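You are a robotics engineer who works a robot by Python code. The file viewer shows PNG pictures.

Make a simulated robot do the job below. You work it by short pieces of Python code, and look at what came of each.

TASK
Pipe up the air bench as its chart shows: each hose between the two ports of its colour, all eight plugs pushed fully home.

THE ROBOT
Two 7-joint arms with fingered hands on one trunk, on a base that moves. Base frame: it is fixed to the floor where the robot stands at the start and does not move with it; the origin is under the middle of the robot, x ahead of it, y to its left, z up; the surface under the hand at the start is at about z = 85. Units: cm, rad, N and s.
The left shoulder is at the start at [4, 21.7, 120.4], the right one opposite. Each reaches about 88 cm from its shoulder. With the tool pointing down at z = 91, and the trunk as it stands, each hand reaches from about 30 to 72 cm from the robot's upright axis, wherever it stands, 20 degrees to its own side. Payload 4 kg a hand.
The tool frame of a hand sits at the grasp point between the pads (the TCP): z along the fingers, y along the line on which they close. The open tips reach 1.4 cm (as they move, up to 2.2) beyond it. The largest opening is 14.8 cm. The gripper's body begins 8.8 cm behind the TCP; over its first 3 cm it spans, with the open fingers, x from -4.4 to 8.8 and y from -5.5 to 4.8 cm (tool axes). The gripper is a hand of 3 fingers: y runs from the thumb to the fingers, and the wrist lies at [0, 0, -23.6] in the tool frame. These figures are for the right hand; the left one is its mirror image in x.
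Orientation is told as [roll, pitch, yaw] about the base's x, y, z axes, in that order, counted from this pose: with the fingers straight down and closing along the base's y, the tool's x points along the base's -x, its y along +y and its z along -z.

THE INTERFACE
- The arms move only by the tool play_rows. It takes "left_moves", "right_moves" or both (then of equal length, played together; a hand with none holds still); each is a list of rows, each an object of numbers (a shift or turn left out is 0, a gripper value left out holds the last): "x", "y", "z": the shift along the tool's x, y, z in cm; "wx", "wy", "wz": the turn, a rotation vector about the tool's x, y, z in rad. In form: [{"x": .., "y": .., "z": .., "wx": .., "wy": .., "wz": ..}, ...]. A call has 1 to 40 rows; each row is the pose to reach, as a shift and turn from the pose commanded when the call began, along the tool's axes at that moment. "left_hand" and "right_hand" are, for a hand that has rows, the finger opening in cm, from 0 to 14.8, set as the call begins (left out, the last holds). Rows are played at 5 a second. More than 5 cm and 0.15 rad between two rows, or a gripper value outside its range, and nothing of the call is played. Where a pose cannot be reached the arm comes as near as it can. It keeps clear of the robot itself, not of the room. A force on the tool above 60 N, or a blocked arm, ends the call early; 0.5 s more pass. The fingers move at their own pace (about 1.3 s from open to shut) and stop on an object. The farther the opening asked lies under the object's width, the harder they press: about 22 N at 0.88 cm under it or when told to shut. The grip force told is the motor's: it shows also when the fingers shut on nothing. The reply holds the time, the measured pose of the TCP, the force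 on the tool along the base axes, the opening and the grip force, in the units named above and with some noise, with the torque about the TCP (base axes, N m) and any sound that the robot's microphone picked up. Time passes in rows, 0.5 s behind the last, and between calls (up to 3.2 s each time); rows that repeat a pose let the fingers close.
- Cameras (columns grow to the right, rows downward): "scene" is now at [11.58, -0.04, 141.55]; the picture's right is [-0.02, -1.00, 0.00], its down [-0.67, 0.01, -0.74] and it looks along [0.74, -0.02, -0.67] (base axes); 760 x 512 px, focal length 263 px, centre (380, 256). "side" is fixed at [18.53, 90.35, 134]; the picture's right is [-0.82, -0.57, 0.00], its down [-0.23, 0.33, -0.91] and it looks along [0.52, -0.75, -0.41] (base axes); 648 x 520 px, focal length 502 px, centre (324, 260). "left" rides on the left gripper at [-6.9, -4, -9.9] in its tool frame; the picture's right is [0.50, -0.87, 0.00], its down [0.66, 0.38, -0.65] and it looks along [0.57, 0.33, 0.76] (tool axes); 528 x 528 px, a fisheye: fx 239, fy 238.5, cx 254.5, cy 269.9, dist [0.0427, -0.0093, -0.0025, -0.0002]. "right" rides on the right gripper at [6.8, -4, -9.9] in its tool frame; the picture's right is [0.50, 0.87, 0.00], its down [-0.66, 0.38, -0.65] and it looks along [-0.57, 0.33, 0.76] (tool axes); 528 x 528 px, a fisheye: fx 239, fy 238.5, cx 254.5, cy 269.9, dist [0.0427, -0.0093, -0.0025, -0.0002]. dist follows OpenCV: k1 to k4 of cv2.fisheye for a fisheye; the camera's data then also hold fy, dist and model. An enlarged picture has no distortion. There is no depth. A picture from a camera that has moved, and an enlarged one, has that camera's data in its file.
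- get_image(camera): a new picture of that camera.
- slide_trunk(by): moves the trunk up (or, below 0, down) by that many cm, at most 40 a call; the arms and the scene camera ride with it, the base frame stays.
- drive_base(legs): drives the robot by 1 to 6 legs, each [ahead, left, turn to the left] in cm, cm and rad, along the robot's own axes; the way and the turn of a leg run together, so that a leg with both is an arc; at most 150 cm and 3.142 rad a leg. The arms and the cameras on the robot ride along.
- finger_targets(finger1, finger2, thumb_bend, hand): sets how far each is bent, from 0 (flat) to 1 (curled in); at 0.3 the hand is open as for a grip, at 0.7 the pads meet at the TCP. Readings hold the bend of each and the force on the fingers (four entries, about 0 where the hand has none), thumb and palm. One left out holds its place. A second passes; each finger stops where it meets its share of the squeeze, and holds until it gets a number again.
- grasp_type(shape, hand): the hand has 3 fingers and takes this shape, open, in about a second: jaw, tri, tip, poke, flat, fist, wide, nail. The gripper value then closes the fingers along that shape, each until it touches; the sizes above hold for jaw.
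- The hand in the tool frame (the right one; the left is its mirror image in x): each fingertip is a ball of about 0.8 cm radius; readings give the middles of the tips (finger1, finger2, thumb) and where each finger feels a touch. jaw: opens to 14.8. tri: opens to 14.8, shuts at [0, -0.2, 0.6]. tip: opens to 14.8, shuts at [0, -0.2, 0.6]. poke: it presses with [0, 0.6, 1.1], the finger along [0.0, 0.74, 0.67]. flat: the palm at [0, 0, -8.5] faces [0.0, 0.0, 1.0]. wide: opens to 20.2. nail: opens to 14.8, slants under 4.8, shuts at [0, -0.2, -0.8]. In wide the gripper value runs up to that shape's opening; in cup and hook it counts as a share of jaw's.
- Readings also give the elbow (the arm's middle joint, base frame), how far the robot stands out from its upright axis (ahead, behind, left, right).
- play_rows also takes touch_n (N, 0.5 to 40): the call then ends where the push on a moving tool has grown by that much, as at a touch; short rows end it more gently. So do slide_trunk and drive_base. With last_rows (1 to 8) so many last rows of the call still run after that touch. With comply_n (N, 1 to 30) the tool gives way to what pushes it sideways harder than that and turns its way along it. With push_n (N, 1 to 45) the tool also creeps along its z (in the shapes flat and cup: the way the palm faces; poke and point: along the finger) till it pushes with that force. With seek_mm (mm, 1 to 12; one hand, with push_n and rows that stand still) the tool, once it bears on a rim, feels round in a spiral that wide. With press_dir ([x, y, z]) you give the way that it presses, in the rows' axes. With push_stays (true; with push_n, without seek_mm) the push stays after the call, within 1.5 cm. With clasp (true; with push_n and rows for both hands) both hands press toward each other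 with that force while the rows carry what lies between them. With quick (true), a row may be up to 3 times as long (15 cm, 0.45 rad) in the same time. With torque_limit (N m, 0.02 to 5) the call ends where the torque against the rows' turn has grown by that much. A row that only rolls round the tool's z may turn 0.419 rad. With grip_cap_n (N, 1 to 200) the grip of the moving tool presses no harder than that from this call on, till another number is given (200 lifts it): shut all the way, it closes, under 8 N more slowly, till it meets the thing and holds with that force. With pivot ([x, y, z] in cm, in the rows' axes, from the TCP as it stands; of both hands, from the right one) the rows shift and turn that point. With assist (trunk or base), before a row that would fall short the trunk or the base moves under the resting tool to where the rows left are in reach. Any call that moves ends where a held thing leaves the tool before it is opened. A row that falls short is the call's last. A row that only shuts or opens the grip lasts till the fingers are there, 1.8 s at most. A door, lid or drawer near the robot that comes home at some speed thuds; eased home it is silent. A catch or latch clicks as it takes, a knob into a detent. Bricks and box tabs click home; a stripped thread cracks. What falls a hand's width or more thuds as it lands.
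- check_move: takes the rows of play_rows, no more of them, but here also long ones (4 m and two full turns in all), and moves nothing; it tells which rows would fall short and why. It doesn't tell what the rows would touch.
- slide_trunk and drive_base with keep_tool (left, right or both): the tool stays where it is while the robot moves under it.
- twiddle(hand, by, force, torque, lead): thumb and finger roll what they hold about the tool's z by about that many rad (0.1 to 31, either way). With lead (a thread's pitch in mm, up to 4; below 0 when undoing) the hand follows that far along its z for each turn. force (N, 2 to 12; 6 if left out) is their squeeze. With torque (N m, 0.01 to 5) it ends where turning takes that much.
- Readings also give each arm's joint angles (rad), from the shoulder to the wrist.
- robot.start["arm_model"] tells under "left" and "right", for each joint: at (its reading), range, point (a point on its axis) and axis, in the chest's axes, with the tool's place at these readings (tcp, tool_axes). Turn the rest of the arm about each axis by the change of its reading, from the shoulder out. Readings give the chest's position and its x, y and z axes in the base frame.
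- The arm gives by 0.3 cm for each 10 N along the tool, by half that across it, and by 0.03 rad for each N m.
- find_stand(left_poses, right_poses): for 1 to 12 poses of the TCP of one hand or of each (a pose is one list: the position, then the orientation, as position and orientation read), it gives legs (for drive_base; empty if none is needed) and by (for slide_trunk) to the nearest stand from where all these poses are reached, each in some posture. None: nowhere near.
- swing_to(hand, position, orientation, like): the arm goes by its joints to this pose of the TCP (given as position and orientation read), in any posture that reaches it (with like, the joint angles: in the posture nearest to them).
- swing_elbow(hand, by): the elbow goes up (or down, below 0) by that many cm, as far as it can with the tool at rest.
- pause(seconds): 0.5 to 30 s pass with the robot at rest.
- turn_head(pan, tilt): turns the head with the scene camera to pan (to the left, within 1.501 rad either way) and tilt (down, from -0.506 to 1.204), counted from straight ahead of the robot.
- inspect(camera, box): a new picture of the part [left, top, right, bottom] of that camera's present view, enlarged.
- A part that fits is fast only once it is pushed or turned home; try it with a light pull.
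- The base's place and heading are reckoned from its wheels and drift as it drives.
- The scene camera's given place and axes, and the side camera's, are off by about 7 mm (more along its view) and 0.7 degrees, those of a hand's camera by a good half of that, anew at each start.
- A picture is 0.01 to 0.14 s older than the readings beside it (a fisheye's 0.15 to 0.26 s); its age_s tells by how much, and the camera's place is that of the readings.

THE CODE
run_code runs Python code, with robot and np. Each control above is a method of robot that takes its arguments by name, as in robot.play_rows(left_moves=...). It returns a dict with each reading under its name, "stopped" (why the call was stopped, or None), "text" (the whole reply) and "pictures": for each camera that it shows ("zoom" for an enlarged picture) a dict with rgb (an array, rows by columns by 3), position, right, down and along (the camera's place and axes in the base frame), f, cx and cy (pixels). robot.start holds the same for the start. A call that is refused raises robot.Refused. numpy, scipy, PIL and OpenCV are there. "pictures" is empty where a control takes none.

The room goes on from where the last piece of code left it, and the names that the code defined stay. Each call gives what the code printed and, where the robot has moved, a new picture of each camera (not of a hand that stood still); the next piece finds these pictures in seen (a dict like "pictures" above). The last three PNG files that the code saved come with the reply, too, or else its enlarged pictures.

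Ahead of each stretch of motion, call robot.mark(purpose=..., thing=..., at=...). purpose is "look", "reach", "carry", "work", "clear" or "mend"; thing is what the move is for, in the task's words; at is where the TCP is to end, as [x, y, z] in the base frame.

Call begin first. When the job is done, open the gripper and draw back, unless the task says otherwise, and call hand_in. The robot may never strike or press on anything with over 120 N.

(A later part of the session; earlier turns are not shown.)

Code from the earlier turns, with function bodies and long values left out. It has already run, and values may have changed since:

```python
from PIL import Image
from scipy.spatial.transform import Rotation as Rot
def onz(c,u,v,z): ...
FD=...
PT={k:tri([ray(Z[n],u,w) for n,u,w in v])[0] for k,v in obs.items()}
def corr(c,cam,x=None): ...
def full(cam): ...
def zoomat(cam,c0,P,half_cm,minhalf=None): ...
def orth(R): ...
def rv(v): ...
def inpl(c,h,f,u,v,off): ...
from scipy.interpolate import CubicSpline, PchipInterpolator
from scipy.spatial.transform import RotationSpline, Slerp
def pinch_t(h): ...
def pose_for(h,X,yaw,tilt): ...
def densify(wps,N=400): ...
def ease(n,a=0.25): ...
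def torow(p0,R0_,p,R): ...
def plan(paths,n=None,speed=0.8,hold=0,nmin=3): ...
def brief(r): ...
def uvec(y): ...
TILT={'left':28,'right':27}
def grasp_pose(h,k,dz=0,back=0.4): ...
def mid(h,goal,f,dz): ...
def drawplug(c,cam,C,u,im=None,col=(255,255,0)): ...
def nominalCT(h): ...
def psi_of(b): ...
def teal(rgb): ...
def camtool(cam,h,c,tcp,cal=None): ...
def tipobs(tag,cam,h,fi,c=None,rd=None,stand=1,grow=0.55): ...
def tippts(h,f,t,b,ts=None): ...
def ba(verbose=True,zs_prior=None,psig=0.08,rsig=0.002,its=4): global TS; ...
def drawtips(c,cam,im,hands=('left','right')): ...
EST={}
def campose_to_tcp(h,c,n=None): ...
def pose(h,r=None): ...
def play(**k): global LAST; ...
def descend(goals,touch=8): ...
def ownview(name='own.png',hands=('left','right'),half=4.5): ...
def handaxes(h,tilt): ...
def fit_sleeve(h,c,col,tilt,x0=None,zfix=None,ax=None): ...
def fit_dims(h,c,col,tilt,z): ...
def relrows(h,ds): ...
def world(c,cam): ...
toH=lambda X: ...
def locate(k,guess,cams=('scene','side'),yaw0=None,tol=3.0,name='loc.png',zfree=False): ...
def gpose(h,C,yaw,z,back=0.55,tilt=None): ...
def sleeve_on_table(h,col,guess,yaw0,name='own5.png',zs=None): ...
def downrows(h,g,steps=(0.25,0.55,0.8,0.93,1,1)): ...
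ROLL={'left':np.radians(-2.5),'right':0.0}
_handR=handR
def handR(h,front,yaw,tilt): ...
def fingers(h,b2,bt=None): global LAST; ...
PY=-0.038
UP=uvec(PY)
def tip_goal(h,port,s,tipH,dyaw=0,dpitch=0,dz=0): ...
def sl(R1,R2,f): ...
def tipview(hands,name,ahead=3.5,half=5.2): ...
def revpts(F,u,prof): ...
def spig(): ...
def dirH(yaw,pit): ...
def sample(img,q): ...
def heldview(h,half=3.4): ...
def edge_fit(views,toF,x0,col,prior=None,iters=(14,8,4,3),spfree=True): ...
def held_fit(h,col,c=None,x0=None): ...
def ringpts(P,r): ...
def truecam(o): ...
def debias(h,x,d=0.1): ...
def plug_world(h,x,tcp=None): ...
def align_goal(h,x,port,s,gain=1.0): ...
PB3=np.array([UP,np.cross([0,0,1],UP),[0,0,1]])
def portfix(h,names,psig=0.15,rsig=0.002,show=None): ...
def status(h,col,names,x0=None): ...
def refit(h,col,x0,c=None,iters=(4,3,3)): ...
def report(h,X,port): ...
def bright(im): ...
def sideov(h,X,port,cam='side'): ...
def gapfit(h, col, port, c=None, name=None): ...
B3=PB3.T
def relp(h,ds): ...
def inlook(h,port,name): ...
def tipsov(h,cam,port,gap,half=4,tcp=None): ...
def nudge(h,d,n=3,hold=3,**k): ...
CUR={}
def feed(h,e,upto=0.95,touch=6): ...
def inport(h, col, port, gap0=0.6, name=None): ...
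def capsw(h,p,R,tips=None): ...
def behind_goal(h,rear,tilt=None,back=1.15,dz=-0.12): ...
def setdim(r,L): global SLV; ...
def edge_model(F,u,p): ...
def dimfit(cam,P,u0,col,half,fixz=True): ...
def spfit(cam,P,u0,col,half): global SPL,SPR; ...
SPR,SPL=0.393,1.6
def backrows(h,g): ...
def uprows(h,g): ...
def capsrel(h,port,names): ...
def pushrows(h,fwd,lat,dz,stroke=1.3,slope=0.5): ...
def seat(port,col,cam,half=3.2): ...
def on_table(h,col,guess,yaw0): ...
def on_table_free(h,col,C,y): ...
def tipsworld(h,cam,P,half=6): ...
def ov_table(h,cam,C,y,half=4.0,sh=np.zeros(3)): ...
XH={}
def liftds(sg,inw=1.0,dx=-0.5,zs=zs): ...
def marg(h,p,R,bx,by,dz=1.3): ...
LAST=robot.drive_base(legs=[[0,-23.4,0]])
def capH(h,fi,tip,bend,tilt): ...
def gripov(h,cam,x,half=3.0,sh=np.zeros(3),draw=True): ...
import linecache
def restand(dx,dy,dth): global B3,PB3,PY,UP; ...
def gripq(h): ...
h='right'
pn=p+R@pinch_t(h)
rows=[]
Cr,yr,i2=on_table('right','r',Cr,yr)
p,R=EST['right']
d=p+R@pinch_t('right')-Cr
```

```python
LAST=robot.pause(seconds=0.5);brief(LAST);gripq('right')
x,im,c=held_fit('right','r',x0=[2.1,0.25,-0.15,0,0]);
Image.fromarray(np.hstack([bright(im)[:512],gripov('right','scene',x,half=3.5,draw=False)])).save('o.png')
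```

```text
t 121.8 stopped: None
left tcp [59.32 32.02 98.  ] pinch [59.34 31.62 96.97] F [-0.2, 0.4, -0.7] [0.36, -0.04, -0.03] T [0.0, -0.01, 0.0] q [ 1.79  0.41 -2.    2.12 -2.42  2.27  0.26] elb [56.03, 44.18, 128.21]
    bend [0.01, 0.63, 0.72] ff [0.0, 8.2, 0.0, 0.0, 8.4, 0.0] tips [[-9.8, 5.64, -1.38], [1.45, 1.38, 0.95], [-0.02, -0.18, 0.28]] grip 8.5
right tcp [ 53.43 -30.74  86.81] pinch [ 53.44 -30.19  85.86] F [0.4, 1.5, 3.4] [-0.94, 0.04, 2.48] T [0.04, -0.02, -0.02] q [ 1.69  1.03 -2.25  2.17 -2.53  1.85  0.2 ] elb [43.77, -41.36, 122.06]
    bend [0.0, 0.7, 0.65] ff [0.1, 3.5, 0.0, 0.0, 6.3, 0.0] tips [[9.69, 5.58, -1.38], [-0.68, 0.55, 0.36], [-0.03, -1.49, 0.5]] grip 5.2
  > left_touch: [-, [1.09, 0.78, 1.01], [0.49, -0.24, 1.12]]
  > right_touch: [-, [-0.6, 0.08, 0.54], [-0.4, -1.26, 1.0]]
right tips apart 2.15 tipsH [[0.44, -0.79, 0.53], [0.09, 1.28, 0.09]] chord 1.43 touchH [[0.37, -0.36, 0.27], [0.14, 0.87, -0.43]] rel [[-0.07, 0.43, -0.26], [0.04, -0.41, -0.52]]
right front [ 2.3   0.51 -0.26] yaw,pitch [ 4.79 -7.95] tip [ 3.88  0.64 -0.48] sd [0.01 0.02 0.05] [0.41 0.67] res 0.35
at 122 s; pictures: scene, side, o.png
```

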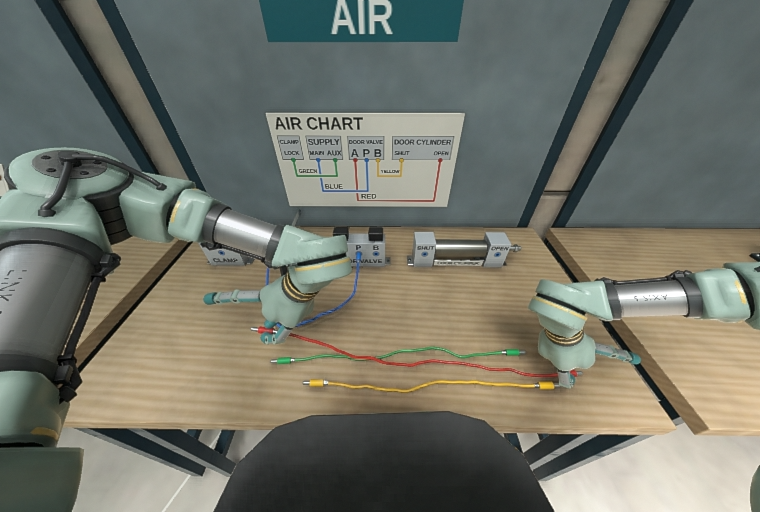

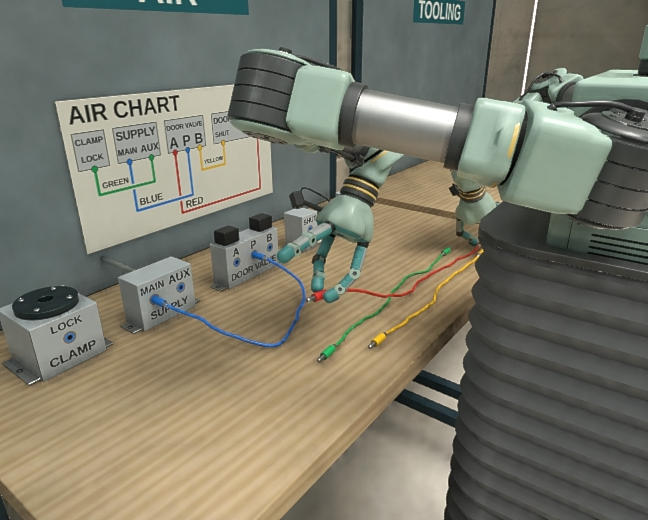

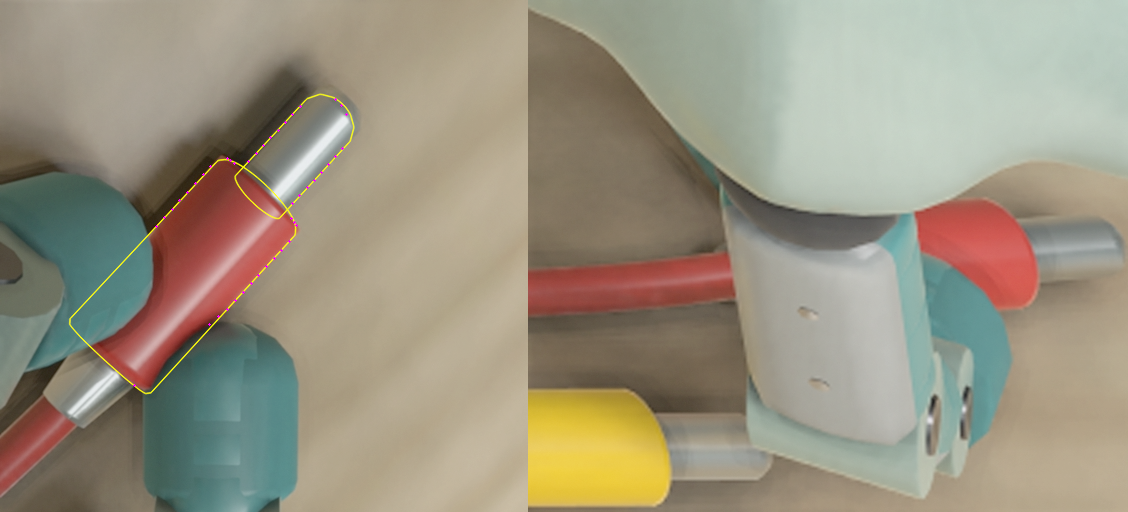

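```python
fingers('right',0.745,0.70);gripq('right')
```

```text
t 123.5 stopped: None
left tcp [59.31 32.   98.  ] pinch [59.33 31.6  96.97] F [0.1, 0.0, 0.3] [0.18, -0.2, -0.11] T [0.01, 0.01, 0.01] q [ 1.79  0.41 -2.    2.12 -2.42  2.27  0.26] elb [56.03, 44.18, 128.21]
    bend [0.01, 0.63, 0.72] ff [0.1, 8.3, 0.1, 0.1, 8.5, 0.1] tips [[-9.8, 5.64, -1.38], [1.45, 1.38, 0.95], [-0.02, -0.18, 0.28]] grip 8.4
right tcp [ 53.47 -30.76  86.83] pinch [ 53.48 -30.21  85.88] F [-0.4, 0.2, 1.7] [0.85, 0.91, 4.59] T [-0.01, -0.01, -0.03] q [ 1.69  1.03 -2.25  2.17 -2.53  1.85  0.2 ] elb [43.77, -41.36, 122.06]
    bend [0.0, 0.7, 0.68] ff [0.0, 8.4, 0.0, 0.0, 7.5, 0.0] tips [[9.69, 5.58, -1.38], [-0.61, 0.94, 0.46], [0.0, -1.03, 0.53]] grip 7.8
  > left_touch: [-, [1.09, 0.95, 0.98], [0.54, -0.22, 1.19]]
  > right_touch: [-, [-0.47, 0.47, 0.86], [-0.21, -0.55, 0.7]]
right tips apart 2.06 tipsH [[0.71, -1.09, 0.58], [0.33, 0.9, 0.2]] chord 1.06 touchH [[0.79, -0.64, 0.14], [0.46, 0.38, 0.1]] rel [[0.08, 0.46, -0.43], [0.13, -0.53, -0.1]]
at 124 s; pictures: scene, side
```

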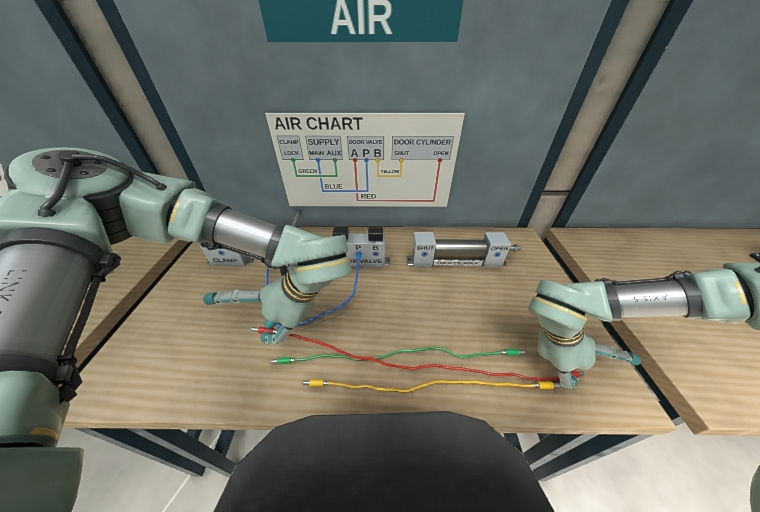

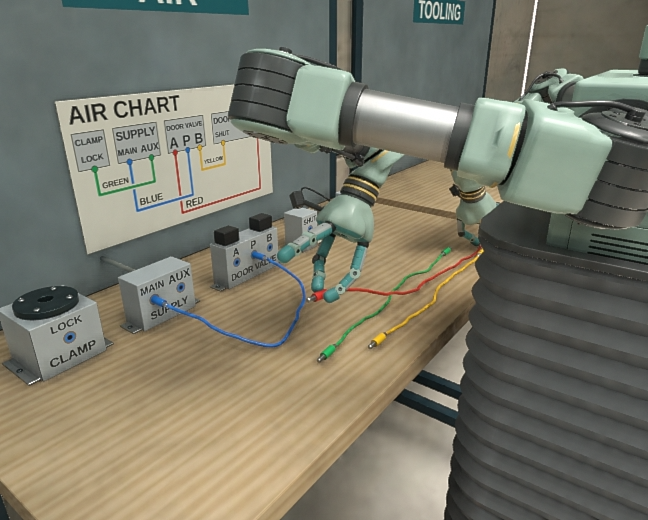

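```python
r=play(right_moves=relrows('right',[[0,0,0.3],[0,0,0.6],[0,0,0.6]]));gripq('right')
x0=[2.4,0.1,-0.15,0,0.0];ims=[]
for i in range(3):
    x,im,c=held_fit('right','r',x0=x0);ims.append(bright(im));x0=x
    if i<2: LAST=robot.pause(seconds=1.0);gripq('right');print(LAST['time_s'],LAST['right_finger forces'],LAST['right_bend'],LAST['stopped'])
Image.fromarray(np.hstack(ims)).save('o.png')
```

```text
t 124.7 stopped: None
left tcp [59.31 32.   98.  ] pinch [59.33 31.6  96.97] F [-0.4, 0.6, 0.0]  T [-0.01, 0.01, -0.01] q [ 1.79  0.41 -2.    2.12 -2.42  2.27  0.27] elb [56.35, 44.09, 128.23]
    bend [0.01, 0.63, 0.72] ff [0.0, 8.3, 0.1, 0.1, 8.4, 0.0] tips [[-9.8, 5.64, -1.38], [1.45, 1.38, 0.95], [-0.02, -0.18, 0.28]] grip 8.1
right tcp [ 53.24 -30.78  87.3 ] pinch [ 53.25 -30.23  86.35] F [-0.3, -0.7, -0.2]  T [0.01, 0.05, 0.0] q [ 1.7   1.03 -2.25  2.17 -2.53  1.87  0.2 ] elb [43.41, -41.26, 122.37]
    bend [0.0, 0.7, 0.68] ff [0.0, 7.6, 0.0, 0.0, 7.8, 0.1] tips [[9.69, 5.58, -1.38], [-0.51, 0.91, 0.58], [-0.03, -1.12, 0.61]] grip 7.6
  > left_touch: [-, [1.13, 0.91, 0.95], [0.51, -0.25, 1.12]]
  > right_touch: [-, [-0.51, 0.42, 0.85], [-0.23, -0.55, 0.74]]
  > right joints allow a turn about the tool's z of: [3.142, -3.316]
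right tips apart 2.09 tipsH [[0.83, -1.02, 0.5], [0.31, 0.96, 0.09]] chord 1.02 touchH [[0.73, -0.61, 0.12], [0.47, 0.36, 0.06]] rel [[-0.1, 0.41, -0.37], [0.16, -0.6, -0.03]]
right front [ 2.64 -0.14 -0.55] yaw,pitch [-0.31  3.18] tip [ 4.24 -0.15 -0.46] sd [0.02 0.02 0.04] [1.71 2.8 ] res 0.8
right tips apart 2.09 tipsH [[0.83, -1.02, 0.5], [0.31, 0.96, 0.09]] chord 1.02 touchH [[0.82, -0.52, 0.01], [0.4, 0.41, 0.08]] rel [[-0.01, 0.49, -0.49], [0.09, -0.55, -0.01]]
126.0 [0.1, 7.7, 0.0, 0.0, 7.7, 0.1] [0.0, 0.7, 0.68] None
right front [ 2.65 -0.28 -0.7 ] yaw,pitch [-3.84  0.36] tip [ 4.25 -0.38 -0.69] sd [0.01 0.07 0.13] [1.44 2.81] res 0.56
right tips apart 2.09 tipsH [[0.83, -1.02, 0.5], [0.31, 0.96, 0.09]] chord 1.05 touchH [[0.71, -0.59, 0.12], [0.37, 0.4, 0.11]] rel [[-0.11, 0.43, -0.37], [0.07, -0.56, 0.02]]
127.0 [0.1, 7.7, 0.0, 0.0, 7.7, 0.0] [0.0, 0.7, 0.68] None
right front [ 2.66 -0.35 -0.77] yaw,pitch [-5.53  0.58] tip [ 4.26 -0.5  -0.75] sd [0.01 0.08 0.14] [1.61 3.08] res 0.71
at 127 s; pictures: scene, right, side, o.png
```

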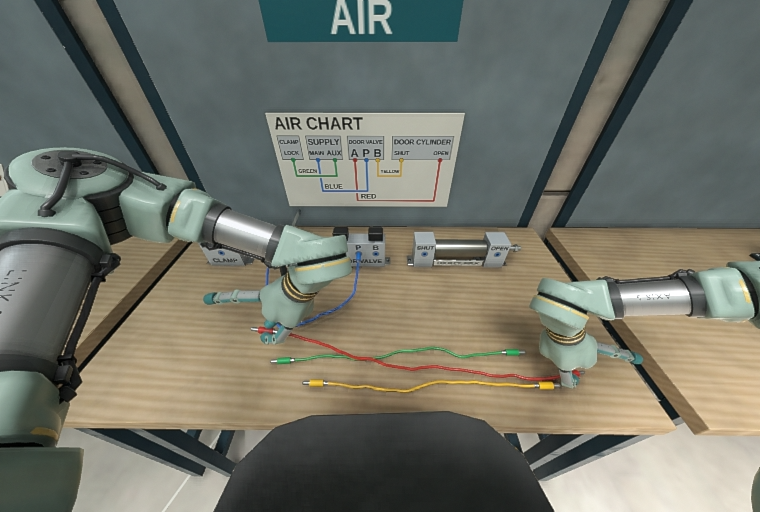

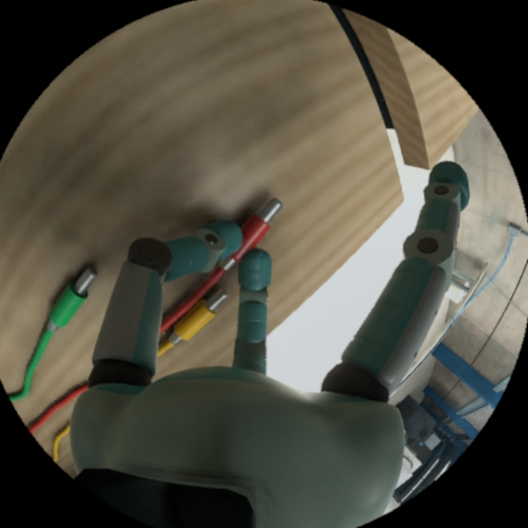

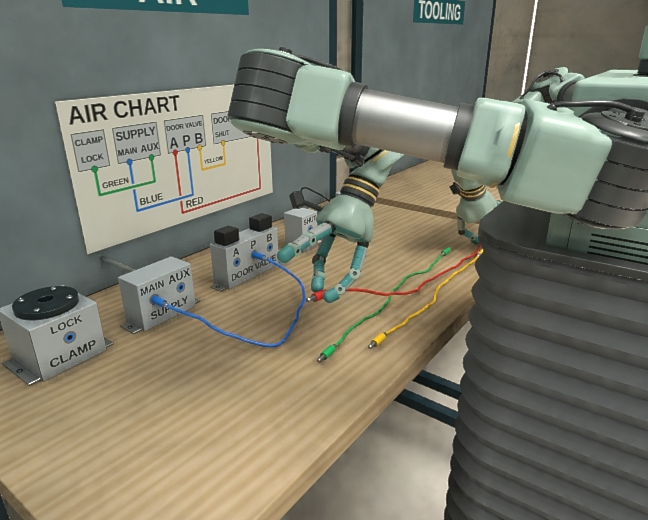

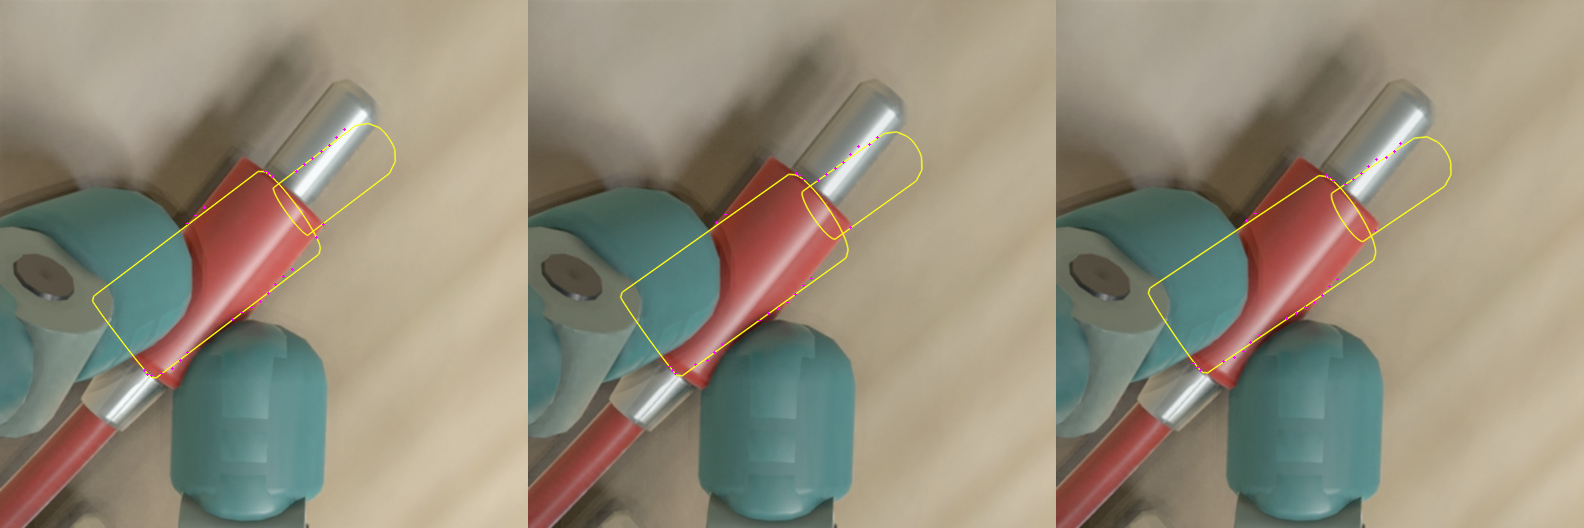

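```python
x,im,c=held_fit('right','r',x0=[2.55,0.45,-0.2,np.radians(15),0.05]);XH['right']=x
x2,im2,c=held_fit('left','r',x0=XH['left']);XH['left']=x2
Image.fromarray(np.hstack([bright(im),bright(im2)])).save('o.png')
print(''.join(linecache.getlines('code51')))
```

```text
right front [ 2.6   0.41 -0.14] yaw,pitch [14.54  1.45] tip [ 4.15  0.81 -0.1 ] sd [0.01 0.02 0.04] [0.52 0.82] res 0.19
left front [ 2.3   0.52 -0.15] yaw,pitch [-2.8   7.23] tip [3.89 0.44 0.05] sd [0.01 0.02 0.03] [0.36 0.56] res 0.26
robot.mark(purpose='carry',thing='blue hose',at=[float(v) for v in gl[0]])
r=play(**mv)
at 127 s; pictures: o.png
```

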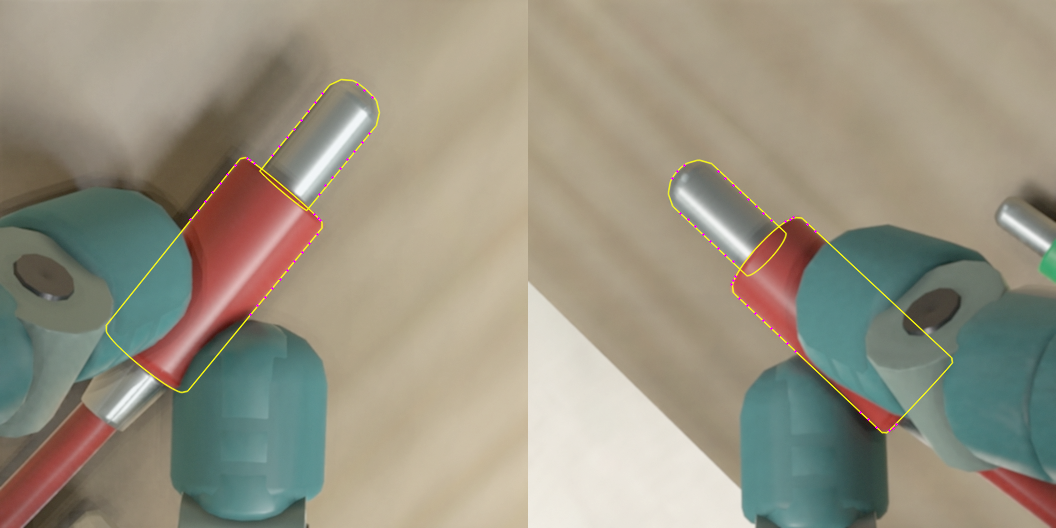

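```python
def plan2(W,vmax=3.2,wmax=0.115,hold=0,a=0.22,minrows=4):
    # W: {hand:[(p,R),...]} equal lengths, passed together
    W={h:[pose(h)]+list(w) for h,w in W.items()};K=len(next(iter(W.values())))
    Ps={h:np.array([w[0] for w in W[h]]) for h in W};Rs={h:Rot.from_matrix([orth(w[1]) for w in W[h]]) for h in W}
    d=[max(max(np.linalg.norm(Ps[h][i+1]-Ps[h][i])/vmax,(Rs[h][i].inv()*Rs[h][i+1]).magnitude()/wmax,1e-2) for h in W) for i in range(K-1)]
    t=np.r_[0,np.cumsum(d)];s=np.linspace(0,t[-1],600);Pd={};Rd={}
    for h in W:
        Pd[h]=PchipInterpolator(t,Ps[h])(s)
        Rd[h]=Rot.from_rotvec(PchipInterpolator(t,(Rs[h]*Rs[h][0].inv()).as_rotvec())(s))*Rs[h][0]
    dl=np.max([np.maximum(np.linalg.norm(np.diff(Pd[h],axis=0),axis=1)/vmax,(Rd[h][:-1].inv()*Rd[h][1:]).magnitude()/wmax) for h in W],0)+1e-9
    L=np.r_[0,np.cumsum(dl)];n=minrows
    while np.diff(np.r_[0,ease(n,a)]).max()*L[-1]>1: n+=1
    idx=np.interp(ease(n,a)*L[-1],L,np.arange(600));out={};global PATH;PATH={}
    for h in W:
        Pn=np.array([np.interp(idx,np.arange(600),Pd[h][:,k]) for k in range(3)]).T;Rn=Slerp(np.arange(600),Rd[h])(np.clip(idx,0,599)).as_matrix()
        rows=[torow(*W[h][0],p,R) for p,R in zip(Pn,Rn)];out[h+'_moves']=rows+[rows[-1]]*hold;PATH[h]=list(zip(Pn,Rn))
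    return out
def showpath():
    for i in range(len(next(iter(PATH.values())))):
        ps={h:PATH[h][i][0]+PATH[h][i][1]@pinch_t(h) for h in PATH}
        ys={h:np.degrees(np.arctan2(*(PATH[h][i][1]@FD[h]['f1'])[1::-1])).round(0) for h in PATH}
        print(i,{h:(ps[h].round(1).tolist(),float(ys[h])) for h in ps},round(np.linalg.norm(ps['left']-ps['right']),1) if len(ps)>1 else '')
D=np.radians
def wp(h,X,yaw,tilt=None): return pose_for(h,X,D(yaw),tilt or TILT[h])
def tipH(x): return x[:3]+dirH(*x[3:])*SPL
EST.clear()
gl=tip_goal('left',PT['A'],3.0,tipH(XH['left']),dyaw=XH['left'][3],dpitch=0)
gr=tip_goal('right',PT['OPEN'],3.0,tipH(XH['right']),dyaw=XH['right'][3],dpitch=0)
for h,g,k in(('left',gl,'A'),('right',gr,'OPEN')):
    T,u=plug_world(h,XH[h],g);print(h,PB3@(T-PT[k]),np.degrees([np.arctan2(u[1],u[0])-PY,np.arcsin(u[2])]),g[0]+g[1]@pinch_t(h))
pl,Rl=pose('left');pr,Rr=pose('right')
W={'left':[(pl+[0,-0.2,0],Rl),wp('left',[60.5,30.5,98],80),wp('left',[71,27,98.5],45),wp('left',[79,22,94.5],12),gl],
   'right':[(pr+[0.1,0.2,2.5],Rr),wp('right',[55.5,-29.5,97.5],-90),wp('right',[68,-29.5,98.5],-57),wp('right',[77,-27.3,94.3],-26),gr]}
mv=plan2(W,hold=1);showpath();print(robot.check_move(**mv)['text'][:600])
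```

```text
left [-3. -0. -0.] [-0.    7.23] [82.36 20.25 90.39]
right [-3. -0.  0.] [0.   1.45] [ 80.44 -25.96  90.54]
0 {'left': ([59.3, 31.6, 97.0], 88.0), 'right': ([53.3, -30.1, 87.1], -94.0)} 62.8
1 {'left': ([59.3, 31.4, 97.0], 88.0), 'right': ([53.3, -30.0, 88.5], -94.0)} 62.4
2 {'left': ([59.4, 31.3, 97.0], 88.0), 'right': ([53.5, -29.9, 90.4], -94.0)} 61.8
3 {'left': ([59.6, 31.1, 97.3], 87.0), 'right': ([53.9, -29.8, 92.9], -93.0)} 61.3
4 {'left': ([60.0, 30.8, 97.7], 84.0), 'right': ([54.6, -29.6, 95.9], -91.0)} 60.7
5 {'left': ([61.1, 30.2, 98.1], 79.0), 'right': ([56.4, -29.5, 97.7], -86.0)} 59.9
6 {'left': ([63.0, 29.6, 98.3], 73.0), 'right': ([58.8, -29.5, 98.1], -80.0)} 59.2
7 {'left': ([65.0, 29.0, 98.4], 67.0), 'right': ([61.2, -29.5, 98.3], -74.0)} 58.6
8 {'left': ([67.0, 28.4, 98.4], 60.0), 'right': ([63.5, -29.5, 98.4], -68.0)} 58.0
9 {'left': ([69.0, 27.8, 98.5], 54.0), 'right': ([65.7, -29.5, 98.5], -62.0)} 57.4
10 {'left': ([70.8, 27.1, 98.5], 47.0), 'right': ([67.8, -29.5, 98.5], -56.0)} 56.7
11 {'left': ([72.5, 26.2, 98.3], 41.0), 'right': ([69.7, -29.4, 98.3], -50.0)} 55.7
12 {'left': ([74.0, 25.3, 97.8], 35.0), 'right': ([71.4, -29.1, 97.8], -44.0)} 54.4
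13 {'left': ([75.4, 24.3, 97.0], 28.0), 'right': ([73.1, -28.6, 96.9], -38.0)} 53.0
14 {'left': ([76.9, 23.3, 96.0], 22.0), 'right': ([74.8, -28.0, 95.9], -32.0)} 51.4
15 {'left': ([78.5, 22.3, 94.8], 15.0), 'right': ([76.5, -27.5, 94.6], -26.0)} 49.8
16 {'left': ([80.0, 21.4, 93.5], 10.0), 'right': ([78.1, -26.9, 93.4], -21.0)} 48.4
17 {'left': ([81.2, 20.8, 92.0], 6.0), 'right': ([79.2, -26.5, 92.0], -18.0)} 47.4
18 {'left': ([81.9, 20.5, 91.0], 4.0), 'right': ([80.0, -26.1, 91.1], -16.0)} 46.6
19 {'left': ([82.4, 20.2, 90.4], 3.0), 'right': ([80.4, -26.0, 90.5], -15.0)} 46.3
every row is in reach
left fingertips at the last pose, as now bent (base frame): [[91.2, 20.8, 99.3], [83.0, 22.2, 90.3], [83.0, 20.2, 91.2]]
right fingertips at the last pose, as now bent (base frame): [[90.2, -28.3, 97.9], [81.0, -27.1, 91.1], [81.1, -25.1, 90.8]]
at 127 s; pictures: scene, side
```

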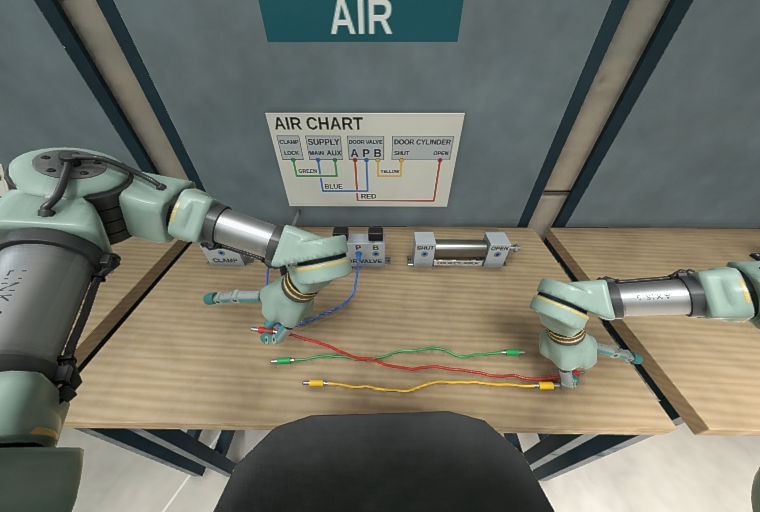

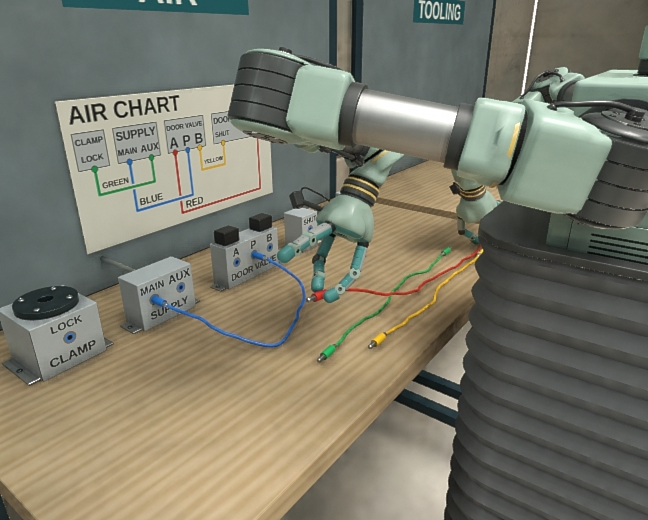

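```python
W={'left':[(pl+[0,-0.1,0],Rl),wp('left',[60.3,31,99.5],81),wp('left',[71,27.8,100],45),wp('left',[79,22.2,95],12),gl],
   'right':[(pr+[0.1,0.1,2.5],Rr),wp('right',[55.2,-30.2,99],-90),wp('right',[68,-30,100],-57),wp('right',[77,-27.5,94.8],-26),gr]}
mv=plan2(W,vmax=2.8,wmax=0.1,hold=1);print(len(mv['left_moves']),robot.check_move(**mv)['text'][:60])
robot.mark(purpose='carry',thing='red hose',at=[float(v) for v in gl[0]])
r=play(**mv);gripq('left');gripq('right')
```

```text
25 every row is in reach
left fingertips at the last pose, as n
t 132.2 stopped: stopped in row 24 (right hand): the held thing left the tool; the commanded pose is now the measured one
left tcp [81.91 20.84 93.15] pinch [81.52 20.78 92.12] F [0.2, 0.4, -0.9]  T [0.0, 0.01, -0.02] q [ 1.68  0.4  -2.04  1.7  -2.57  1.22 -0.76] elb [56.91, 44.07, 124.04]
    bend [0.01, 0.63, 0.72] ff [0.0, 8.2, 0.0, 0.0, 8.3, 0.1] tips [[-9.8, 5.64, -1.38], [1.44, 1.28, 0.96], [-0.02, -0.18, 0.28]] grip 8.8
right tcp [ 80.23 -26.55  92.58] pinch [ 79.69 -26.42  91.63] F [-0.2, 0.4, 0.0]  T [-0.01, 0.0, 0.01] q [ 1.77  0.83 -2.15  1.62 -2.29  1.18 -1.12] elb [48.98, -36.43, 125.2]
    bend [0.0, 0.73, 0.7] ff [0.1, 0.0, 0.0, 0.0, 0.1, 0.0] tips [[9.69, 5.58, -1.38], [-0.13, 0.17, 0.15], [0.08, -0.98, 0.64]] grip 0.0
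  > left_touch: [-, [1.03, 0.91, 1.05], [0.52, -0.2, 1.06]]
  > left joints allow a turn about the tool's z of: [2.618, -4.189]
  > right joints allow a turn about the tool's z of: [4.712, -2.094]
  > heard: thud
  > stopped in row 24 (right hand): the held thing left the tool; the commanded pose is now the measured one
left tips apart 2.17 tipsH [[0.47, 1.82, -0.18], [0.5, -0.13, 0.77]] chord 1.22 touchH [[0.66, 1.3, -0.13], [0.57, 0.08, -0.16]] rel [[0.19, -0.52, 0.05], [0.07, 0.21, -0.92]]
right tips apart 1.27 tipsH [[0.6, -0.17, 0.82], [0.47, 0.9, 0.15]] touch None
at 132 s; pictures: scene, right, left, side
```

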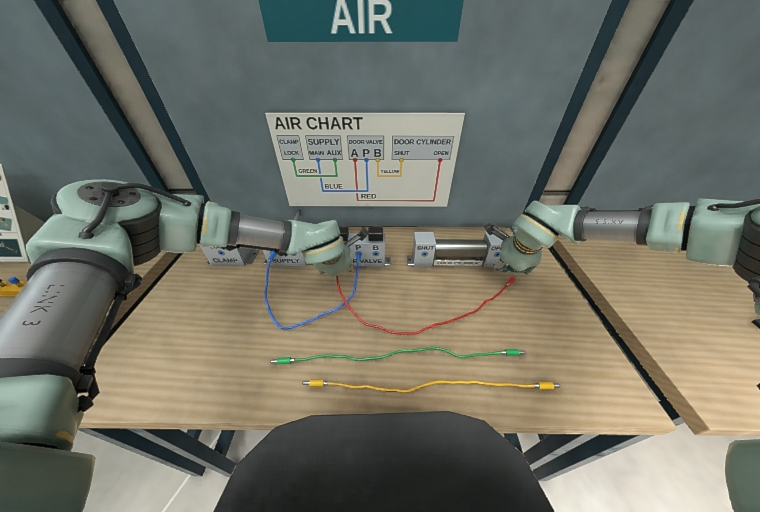

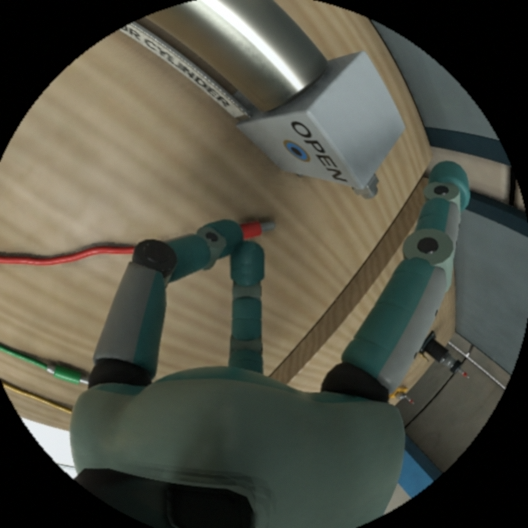

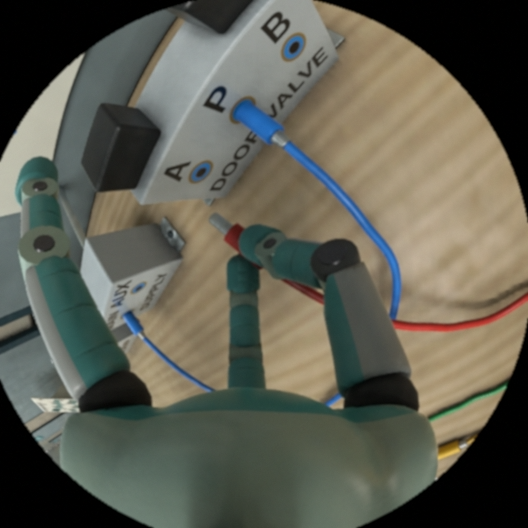

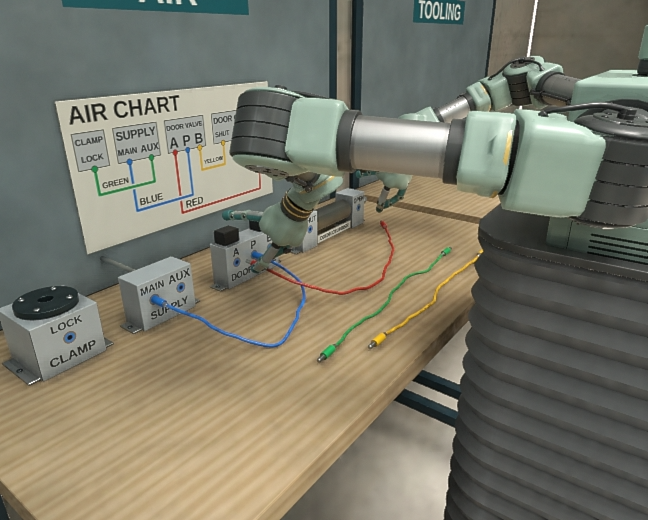

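```python
x,im,c=held_fit('left','r',x0=XH['left']);XH['left']=x
ts=portfix('left',['A','B']);e=report('left',x,'A')
c0=full('scene');g=onz(corr(c0,'scene'),511,280,85.71);print(g)
CUR['rR']=locate('rR',g,cams=('scene','side'),yaw0=-0.75)
a=zoomat('scene',c0,g,14);b=zoomat('side',full('side'),g+[0,0,6],16)
Image.fromarray(bright(im)).save('o.png');Image.fromarray(np.hstack([bright(a['rgb'][:512]),bright(b['rgb'][:512])])).save('o2.png')
```

```text
left front [ 2.33  0.65 -0.16] yaw,pitch [0.73 9.72] tip [3.9  0.67 0.11] sd [0.02 0.02 0.04] [0.39 0.62] res 0.24
left ports ['A', 'B'] pose fix [ 0.04  0.04 -0.05] [-0.48 -0.13  0.65] res 0.3
    left tip-port (along,left,up) [-3.71  0.81  1.63] dir [6.   9.69]
[ 81.55 -29.69  85.71]
not seen side
rR [ 81.03 -29.49  -0.83  -0.    -0.  ] -47.56422762189082 res 0.048865262281912646 ['scene']
at 133 s; pictures: loc.png, o.png, o2.png
```

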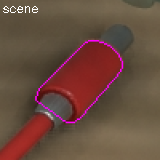

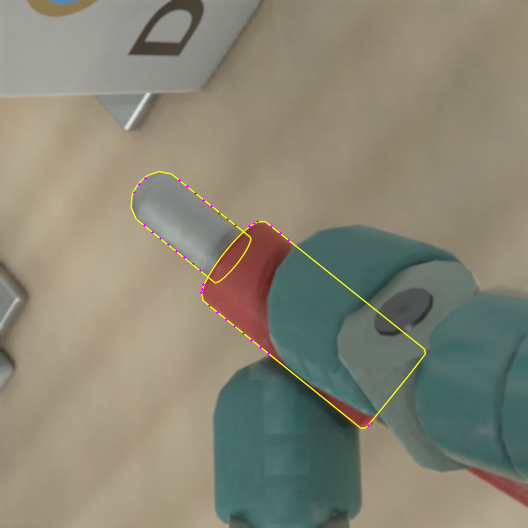

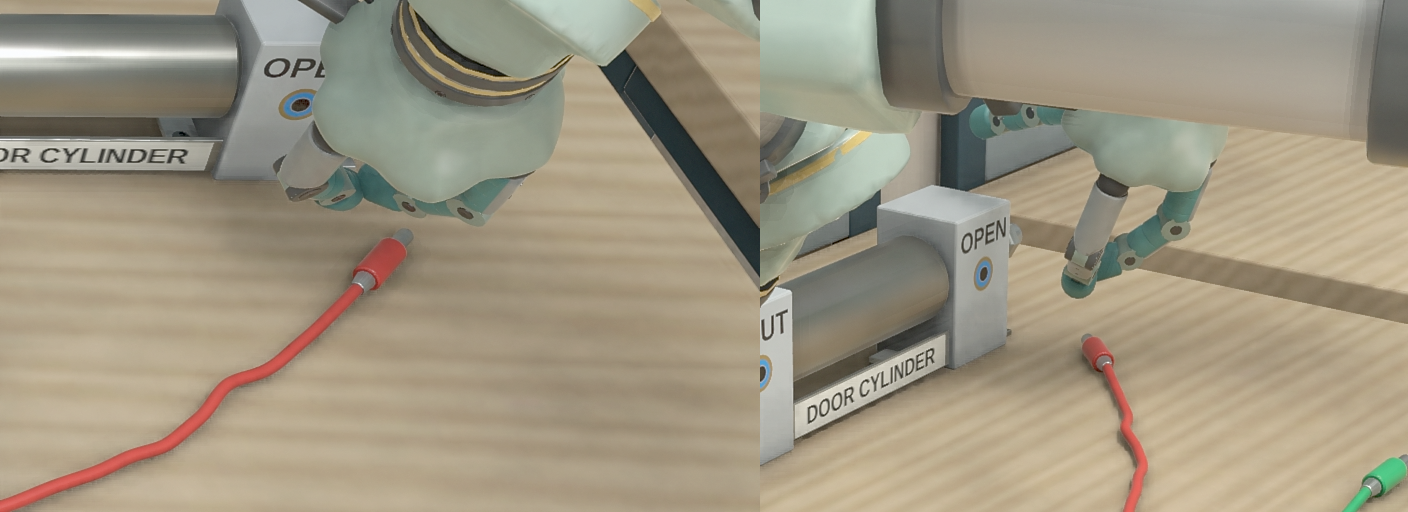

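```python
robot.mark(purpose='mend',thing='red hose, right plug',at=[80.9,-29.3,87.2])
fingers('right',0.58,0.73)
TILT['right']=34;ROLL['right']=0.0
gripq('right')
```

```text
t 134.2 stopped: None
left tcp [81.91 20.91 93.01] pinch [81.52 20.85 91.98] F [0.2, -1.0, -0.8] [0.1, -0.2, -0.35] T [0.01, 0.0, 0.02] q [ 1.68  0.4  -2.04  1.7  -2.57  1.22 -0.76] elb [56.91, 44.07, 124.04]
    bend [0.01, 0.63, 0.72] ff [0.0, 8.2, 0.1, 0.0, 8.3, 0.0] tips [[-9.8, 5.64, -1.38], [1.44, 1.28, 0.96], [-0.02, -0.18, 0.28]] grip 8.2
right tcp [ 80.36 -26.47  92.57] pinch [ 79.82 -26.34  91.62] F [-0.2, -0.2, -0.2] [0.08, -0.08, -0.24] T [0.02, -0.01, 0.01] q [ 1.77  0.83 -2.15  1.62 -2.29  1.18 -1.12] elb [49.27, -36.61, 125.1]
    bend [0.0, 0.57, 0.73] ff [0.1, 0.1, 0.0, 0.0, 0.0, 0.1] tips [[9.69, 5.58, -1.38], [-2.68, 1.63, 0.65], [-0.02, -0.31, 0.26]] grip 0.0
  > left_touch: [-, [1.11, 0.84, 1.0], [0.56, -0.18, 1.07]]
right tips apart 3.32 tipsH [[-0.45, -2.75, -0.37], [0.43, 0.26, 0.7]] touch None
at 134 s; pictures: scene, right, side
```

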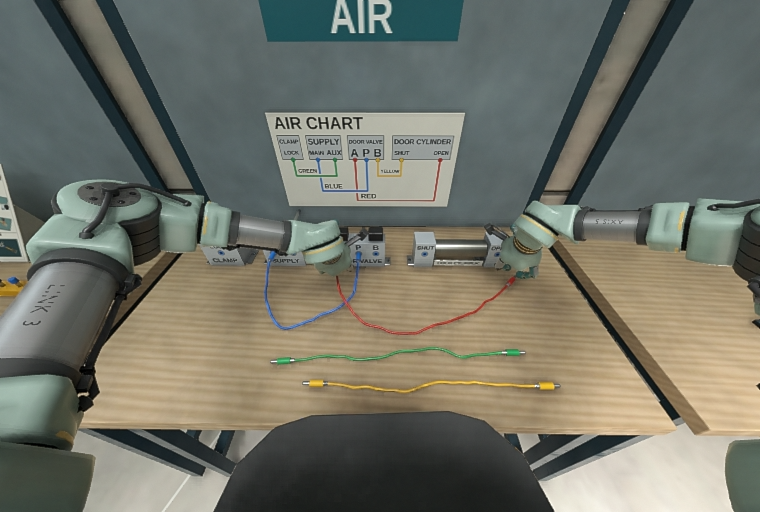

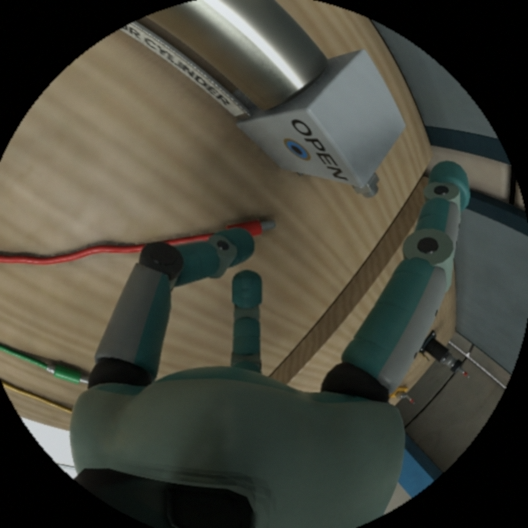

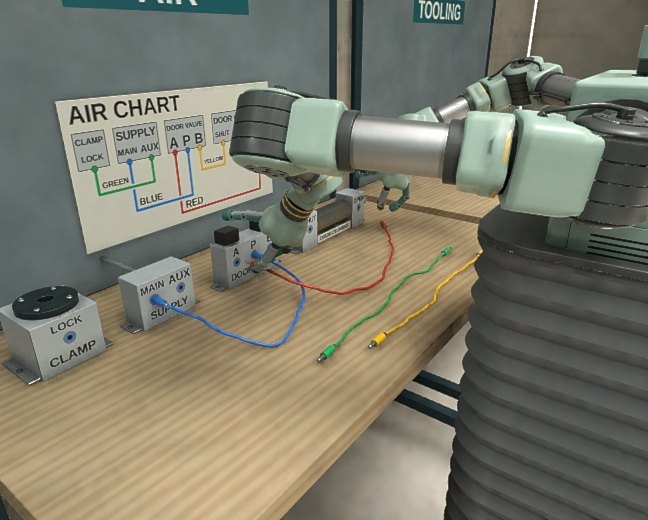

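```python
def align2(h,x,port,s,resp=0.0,dz=0):
    p,R=pose(h);T,u=plug_world(h,x);U=B3@dirH(0,resp);ax=np.cross(u,U);dR=rv(ax/np.linalg.norm(ax)*np.arcsin(np.linalg.norm(ax)))
    return np.array(port)-s*UP+[0,0,dz]-dR@(T-p),dR@R
SG={'right':1,'left':-1}   # thumb lies on this side (left of the heading = +1)
def pickpose(h,C,yaw,hf,roll=12.5,pre=12,lat=1.5,ax=-0.5,tips=None):
    s=SG[h];y=yaw+s*D(pre);R=rv(uvec(y)*-s*D(roll))@_handR(h,'f1',y,D(TILT[h]))
    f2,th=np.array(tips or LAST[h+'_fingertips'][1:],float)
    X=np.array(C,float)+ax*uvec(yaw)+s*lat*uvec(yaw+np.pi/2);p=X-R@th;p[2]=85+hf-(R@f2)[2]
    return p,R
def tipsrel(h,C,yaw,pr=None):
    p,R=pr or pose(h);M=np.array([uvec(yaw),SG[h]*uvec(yaw+np.pi/2),[0,0,1]])
    print(h,'f2, thumb from sleeve centre (along, to thumb side, up)',[(M@(p+R@np.array(t)-C)).round(2).tolist() for t in LAST[h+'_fingertips'][1:]])
def bodypts(h,g):
    p,R=g;s=SG[h];f1=np.array(LAST[h+'_fingertips'][0]);b=FD[h]['f1']*3.6+[0,0,-8.5]
    return {'f1 tip':p+R@f1,'f1 mid':p+R@(f1*0.7+b*0.3),'f1 mid2':p+R@(f1*0.4+b*0.6),'cam':p+R@[6.85*s,-4,-9.9]}
C,y=CUR['rR'];gr=pickpose('right',C,y,1.03);tipsrel('right',C,y,gr);print({k:v.round(1) for k,v in bodypts('right',gr).items()})
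x,im,c=held_fit('left','r',x0=XH['left']);XH['left']=x;portfix('left',['A','B']);report('left',x,'A')
gl=align2('left',x,PT['A'],0.7,resp=D(3.5));print({k:v.round(1) for k,v in bodypts('left',gl).items()})
EST['right']=campose_to_tcp('right',full('right'))
hr=pickpose('right',C,y,3.2);pr,Rr=pose('right');pl,Rl=pose('left')
W={'left':[(pl*0.5+gl[0]*0.5-UP*0.5+[0,0,-0.4],sl(Rl,gl[1],0.8)),gl],'right':[(pr*0.35+hr[0]*0.65+[-0.3,0,0.3],sl(Rr,hr[1],0.8)),hr]}
mv=plan2(W,hold=1,wmax=0.09);showpath();print(robot.check_move(**mv)['text'][:500])
for p,R in PATH['right']: print({k:v.round(1).tolist() for k,v in bodypts('right',(p,R)).items()})
```

```text
right f2, thumb from sleeve centre (along, to thumb side, up) [[-0.71, -1.79, 0.32], [-0.5, 1.5, 0.71]]
{'f1 tip': array([ 89.5, -31.9,  94. ]), 'f1 mid': array([ 87.1, -30. ,  94.5]), 'f1 mid2': array([ 84.7, -28.1,  95. ]), 'cam': array([ 85.1, -19.6,  95.5])}
left front [ 2.33  0.65 -0.16] yaw,pitch [ 0.64 10.17] tip [3.91 0.67 0.13] sd [0.02 0.02 0.03] [0.37 0.63] res 0.24
left ports ['A', 'B'] pose fix [ 0.01  0.03 -0.01] [-0.41 -0.27  0.5 ] res 0.28
    left tip-port (along,left,up) [-3.72  0.82  1.67] dir [ 5.89 10.14]
{'f1 tip': array([94.3, 20. , 98.5]), 'f1 mid': array([91.3, 20.1, 99.2]), 'f1 mid2': array([88.2, 20.3, 99.9]), 'cam': array([ 83.5,  13.6, 102.5])}
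0 {'left': ([81.7, 20.7, 91.8], 4.0), 'right': ([79.8, -26.6, 91.6], -18.0)} 47.3
1 {'left': ([81.9, 20.6, 91.5], 3.0), 'right': ([79.9, -26.9, 91.1], -21.0)} 47.5
2 {'left': ([82.2, 20.6, 91.2], 1.0), 'right': ([80.2, -27.3, 90.3], -24.0)} 47.9
3 {'left': ([83.1, 20.4, 90.9], -1.0), 'right': ([80.6, -27.8, 89.1], -26.0)} 48.3
4 {'left': ([84.6, 20.2, 90.8], -1.0), 'right': ([81.2, -28.2, 88.0], -27.0)} 48.6
every row is in reach
left fingertips at the last pose, as now bent (base frame): [[94.3, 20.0, 98.5], [85.2, 22.0, 90.5], [85.2, 20.0, 91.4]]
right fingertips at the last pose, as now bent (base frame): [[89.6, -31.7, 96.2], [79.3, -29.9, 88.2], [81.9, -27.9, 88.6]]
{'f1 tip': [89.1, -29.5, 98.9], 'f1 mid': [86.4, -28.4, 99.7], 'f1 mid2': [83.6, -27.2, 100.6], 'cam': [82.0, -19.1, 102.5]}
{'f1 tip': [89.0, -30.0, 98.7], 'f1 mid': [86.3, -28.7, 99.4], 'f1 mid2': [83.6, -27.3, 100.2], 'cam': [82.6, -19.0, 101.7]}
{'f1 tip': [89.0, -30.7, 98.1], 'f1 mid': [86.4, -29.1, 98.7], 'f1 mid2': [83.7, -27.5, 99.4], 'cam': [83.3, -19.1, 100.5]}
{'f1 tip': [89.1, -31.4, 97.2], 'f1 mid': [86.6, -29.6, 97.7], 'f1 mid2': [84.1, -27.8, 98.3], 'cam': [84.2, -19.3, 99.0]}
{'f1 tip': [89.5, -31.9, 96.2], 'f1 mid': [87.1, -30.0, 96.7], 'f1 mid2': [84.7, -28.1, 97.1], 'cam': [85.1, -19.6, 97.6]}
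at 134 s; pictures: scene, side, 758_zoom.png, 760_zoom.png, 761_zoom.png
```

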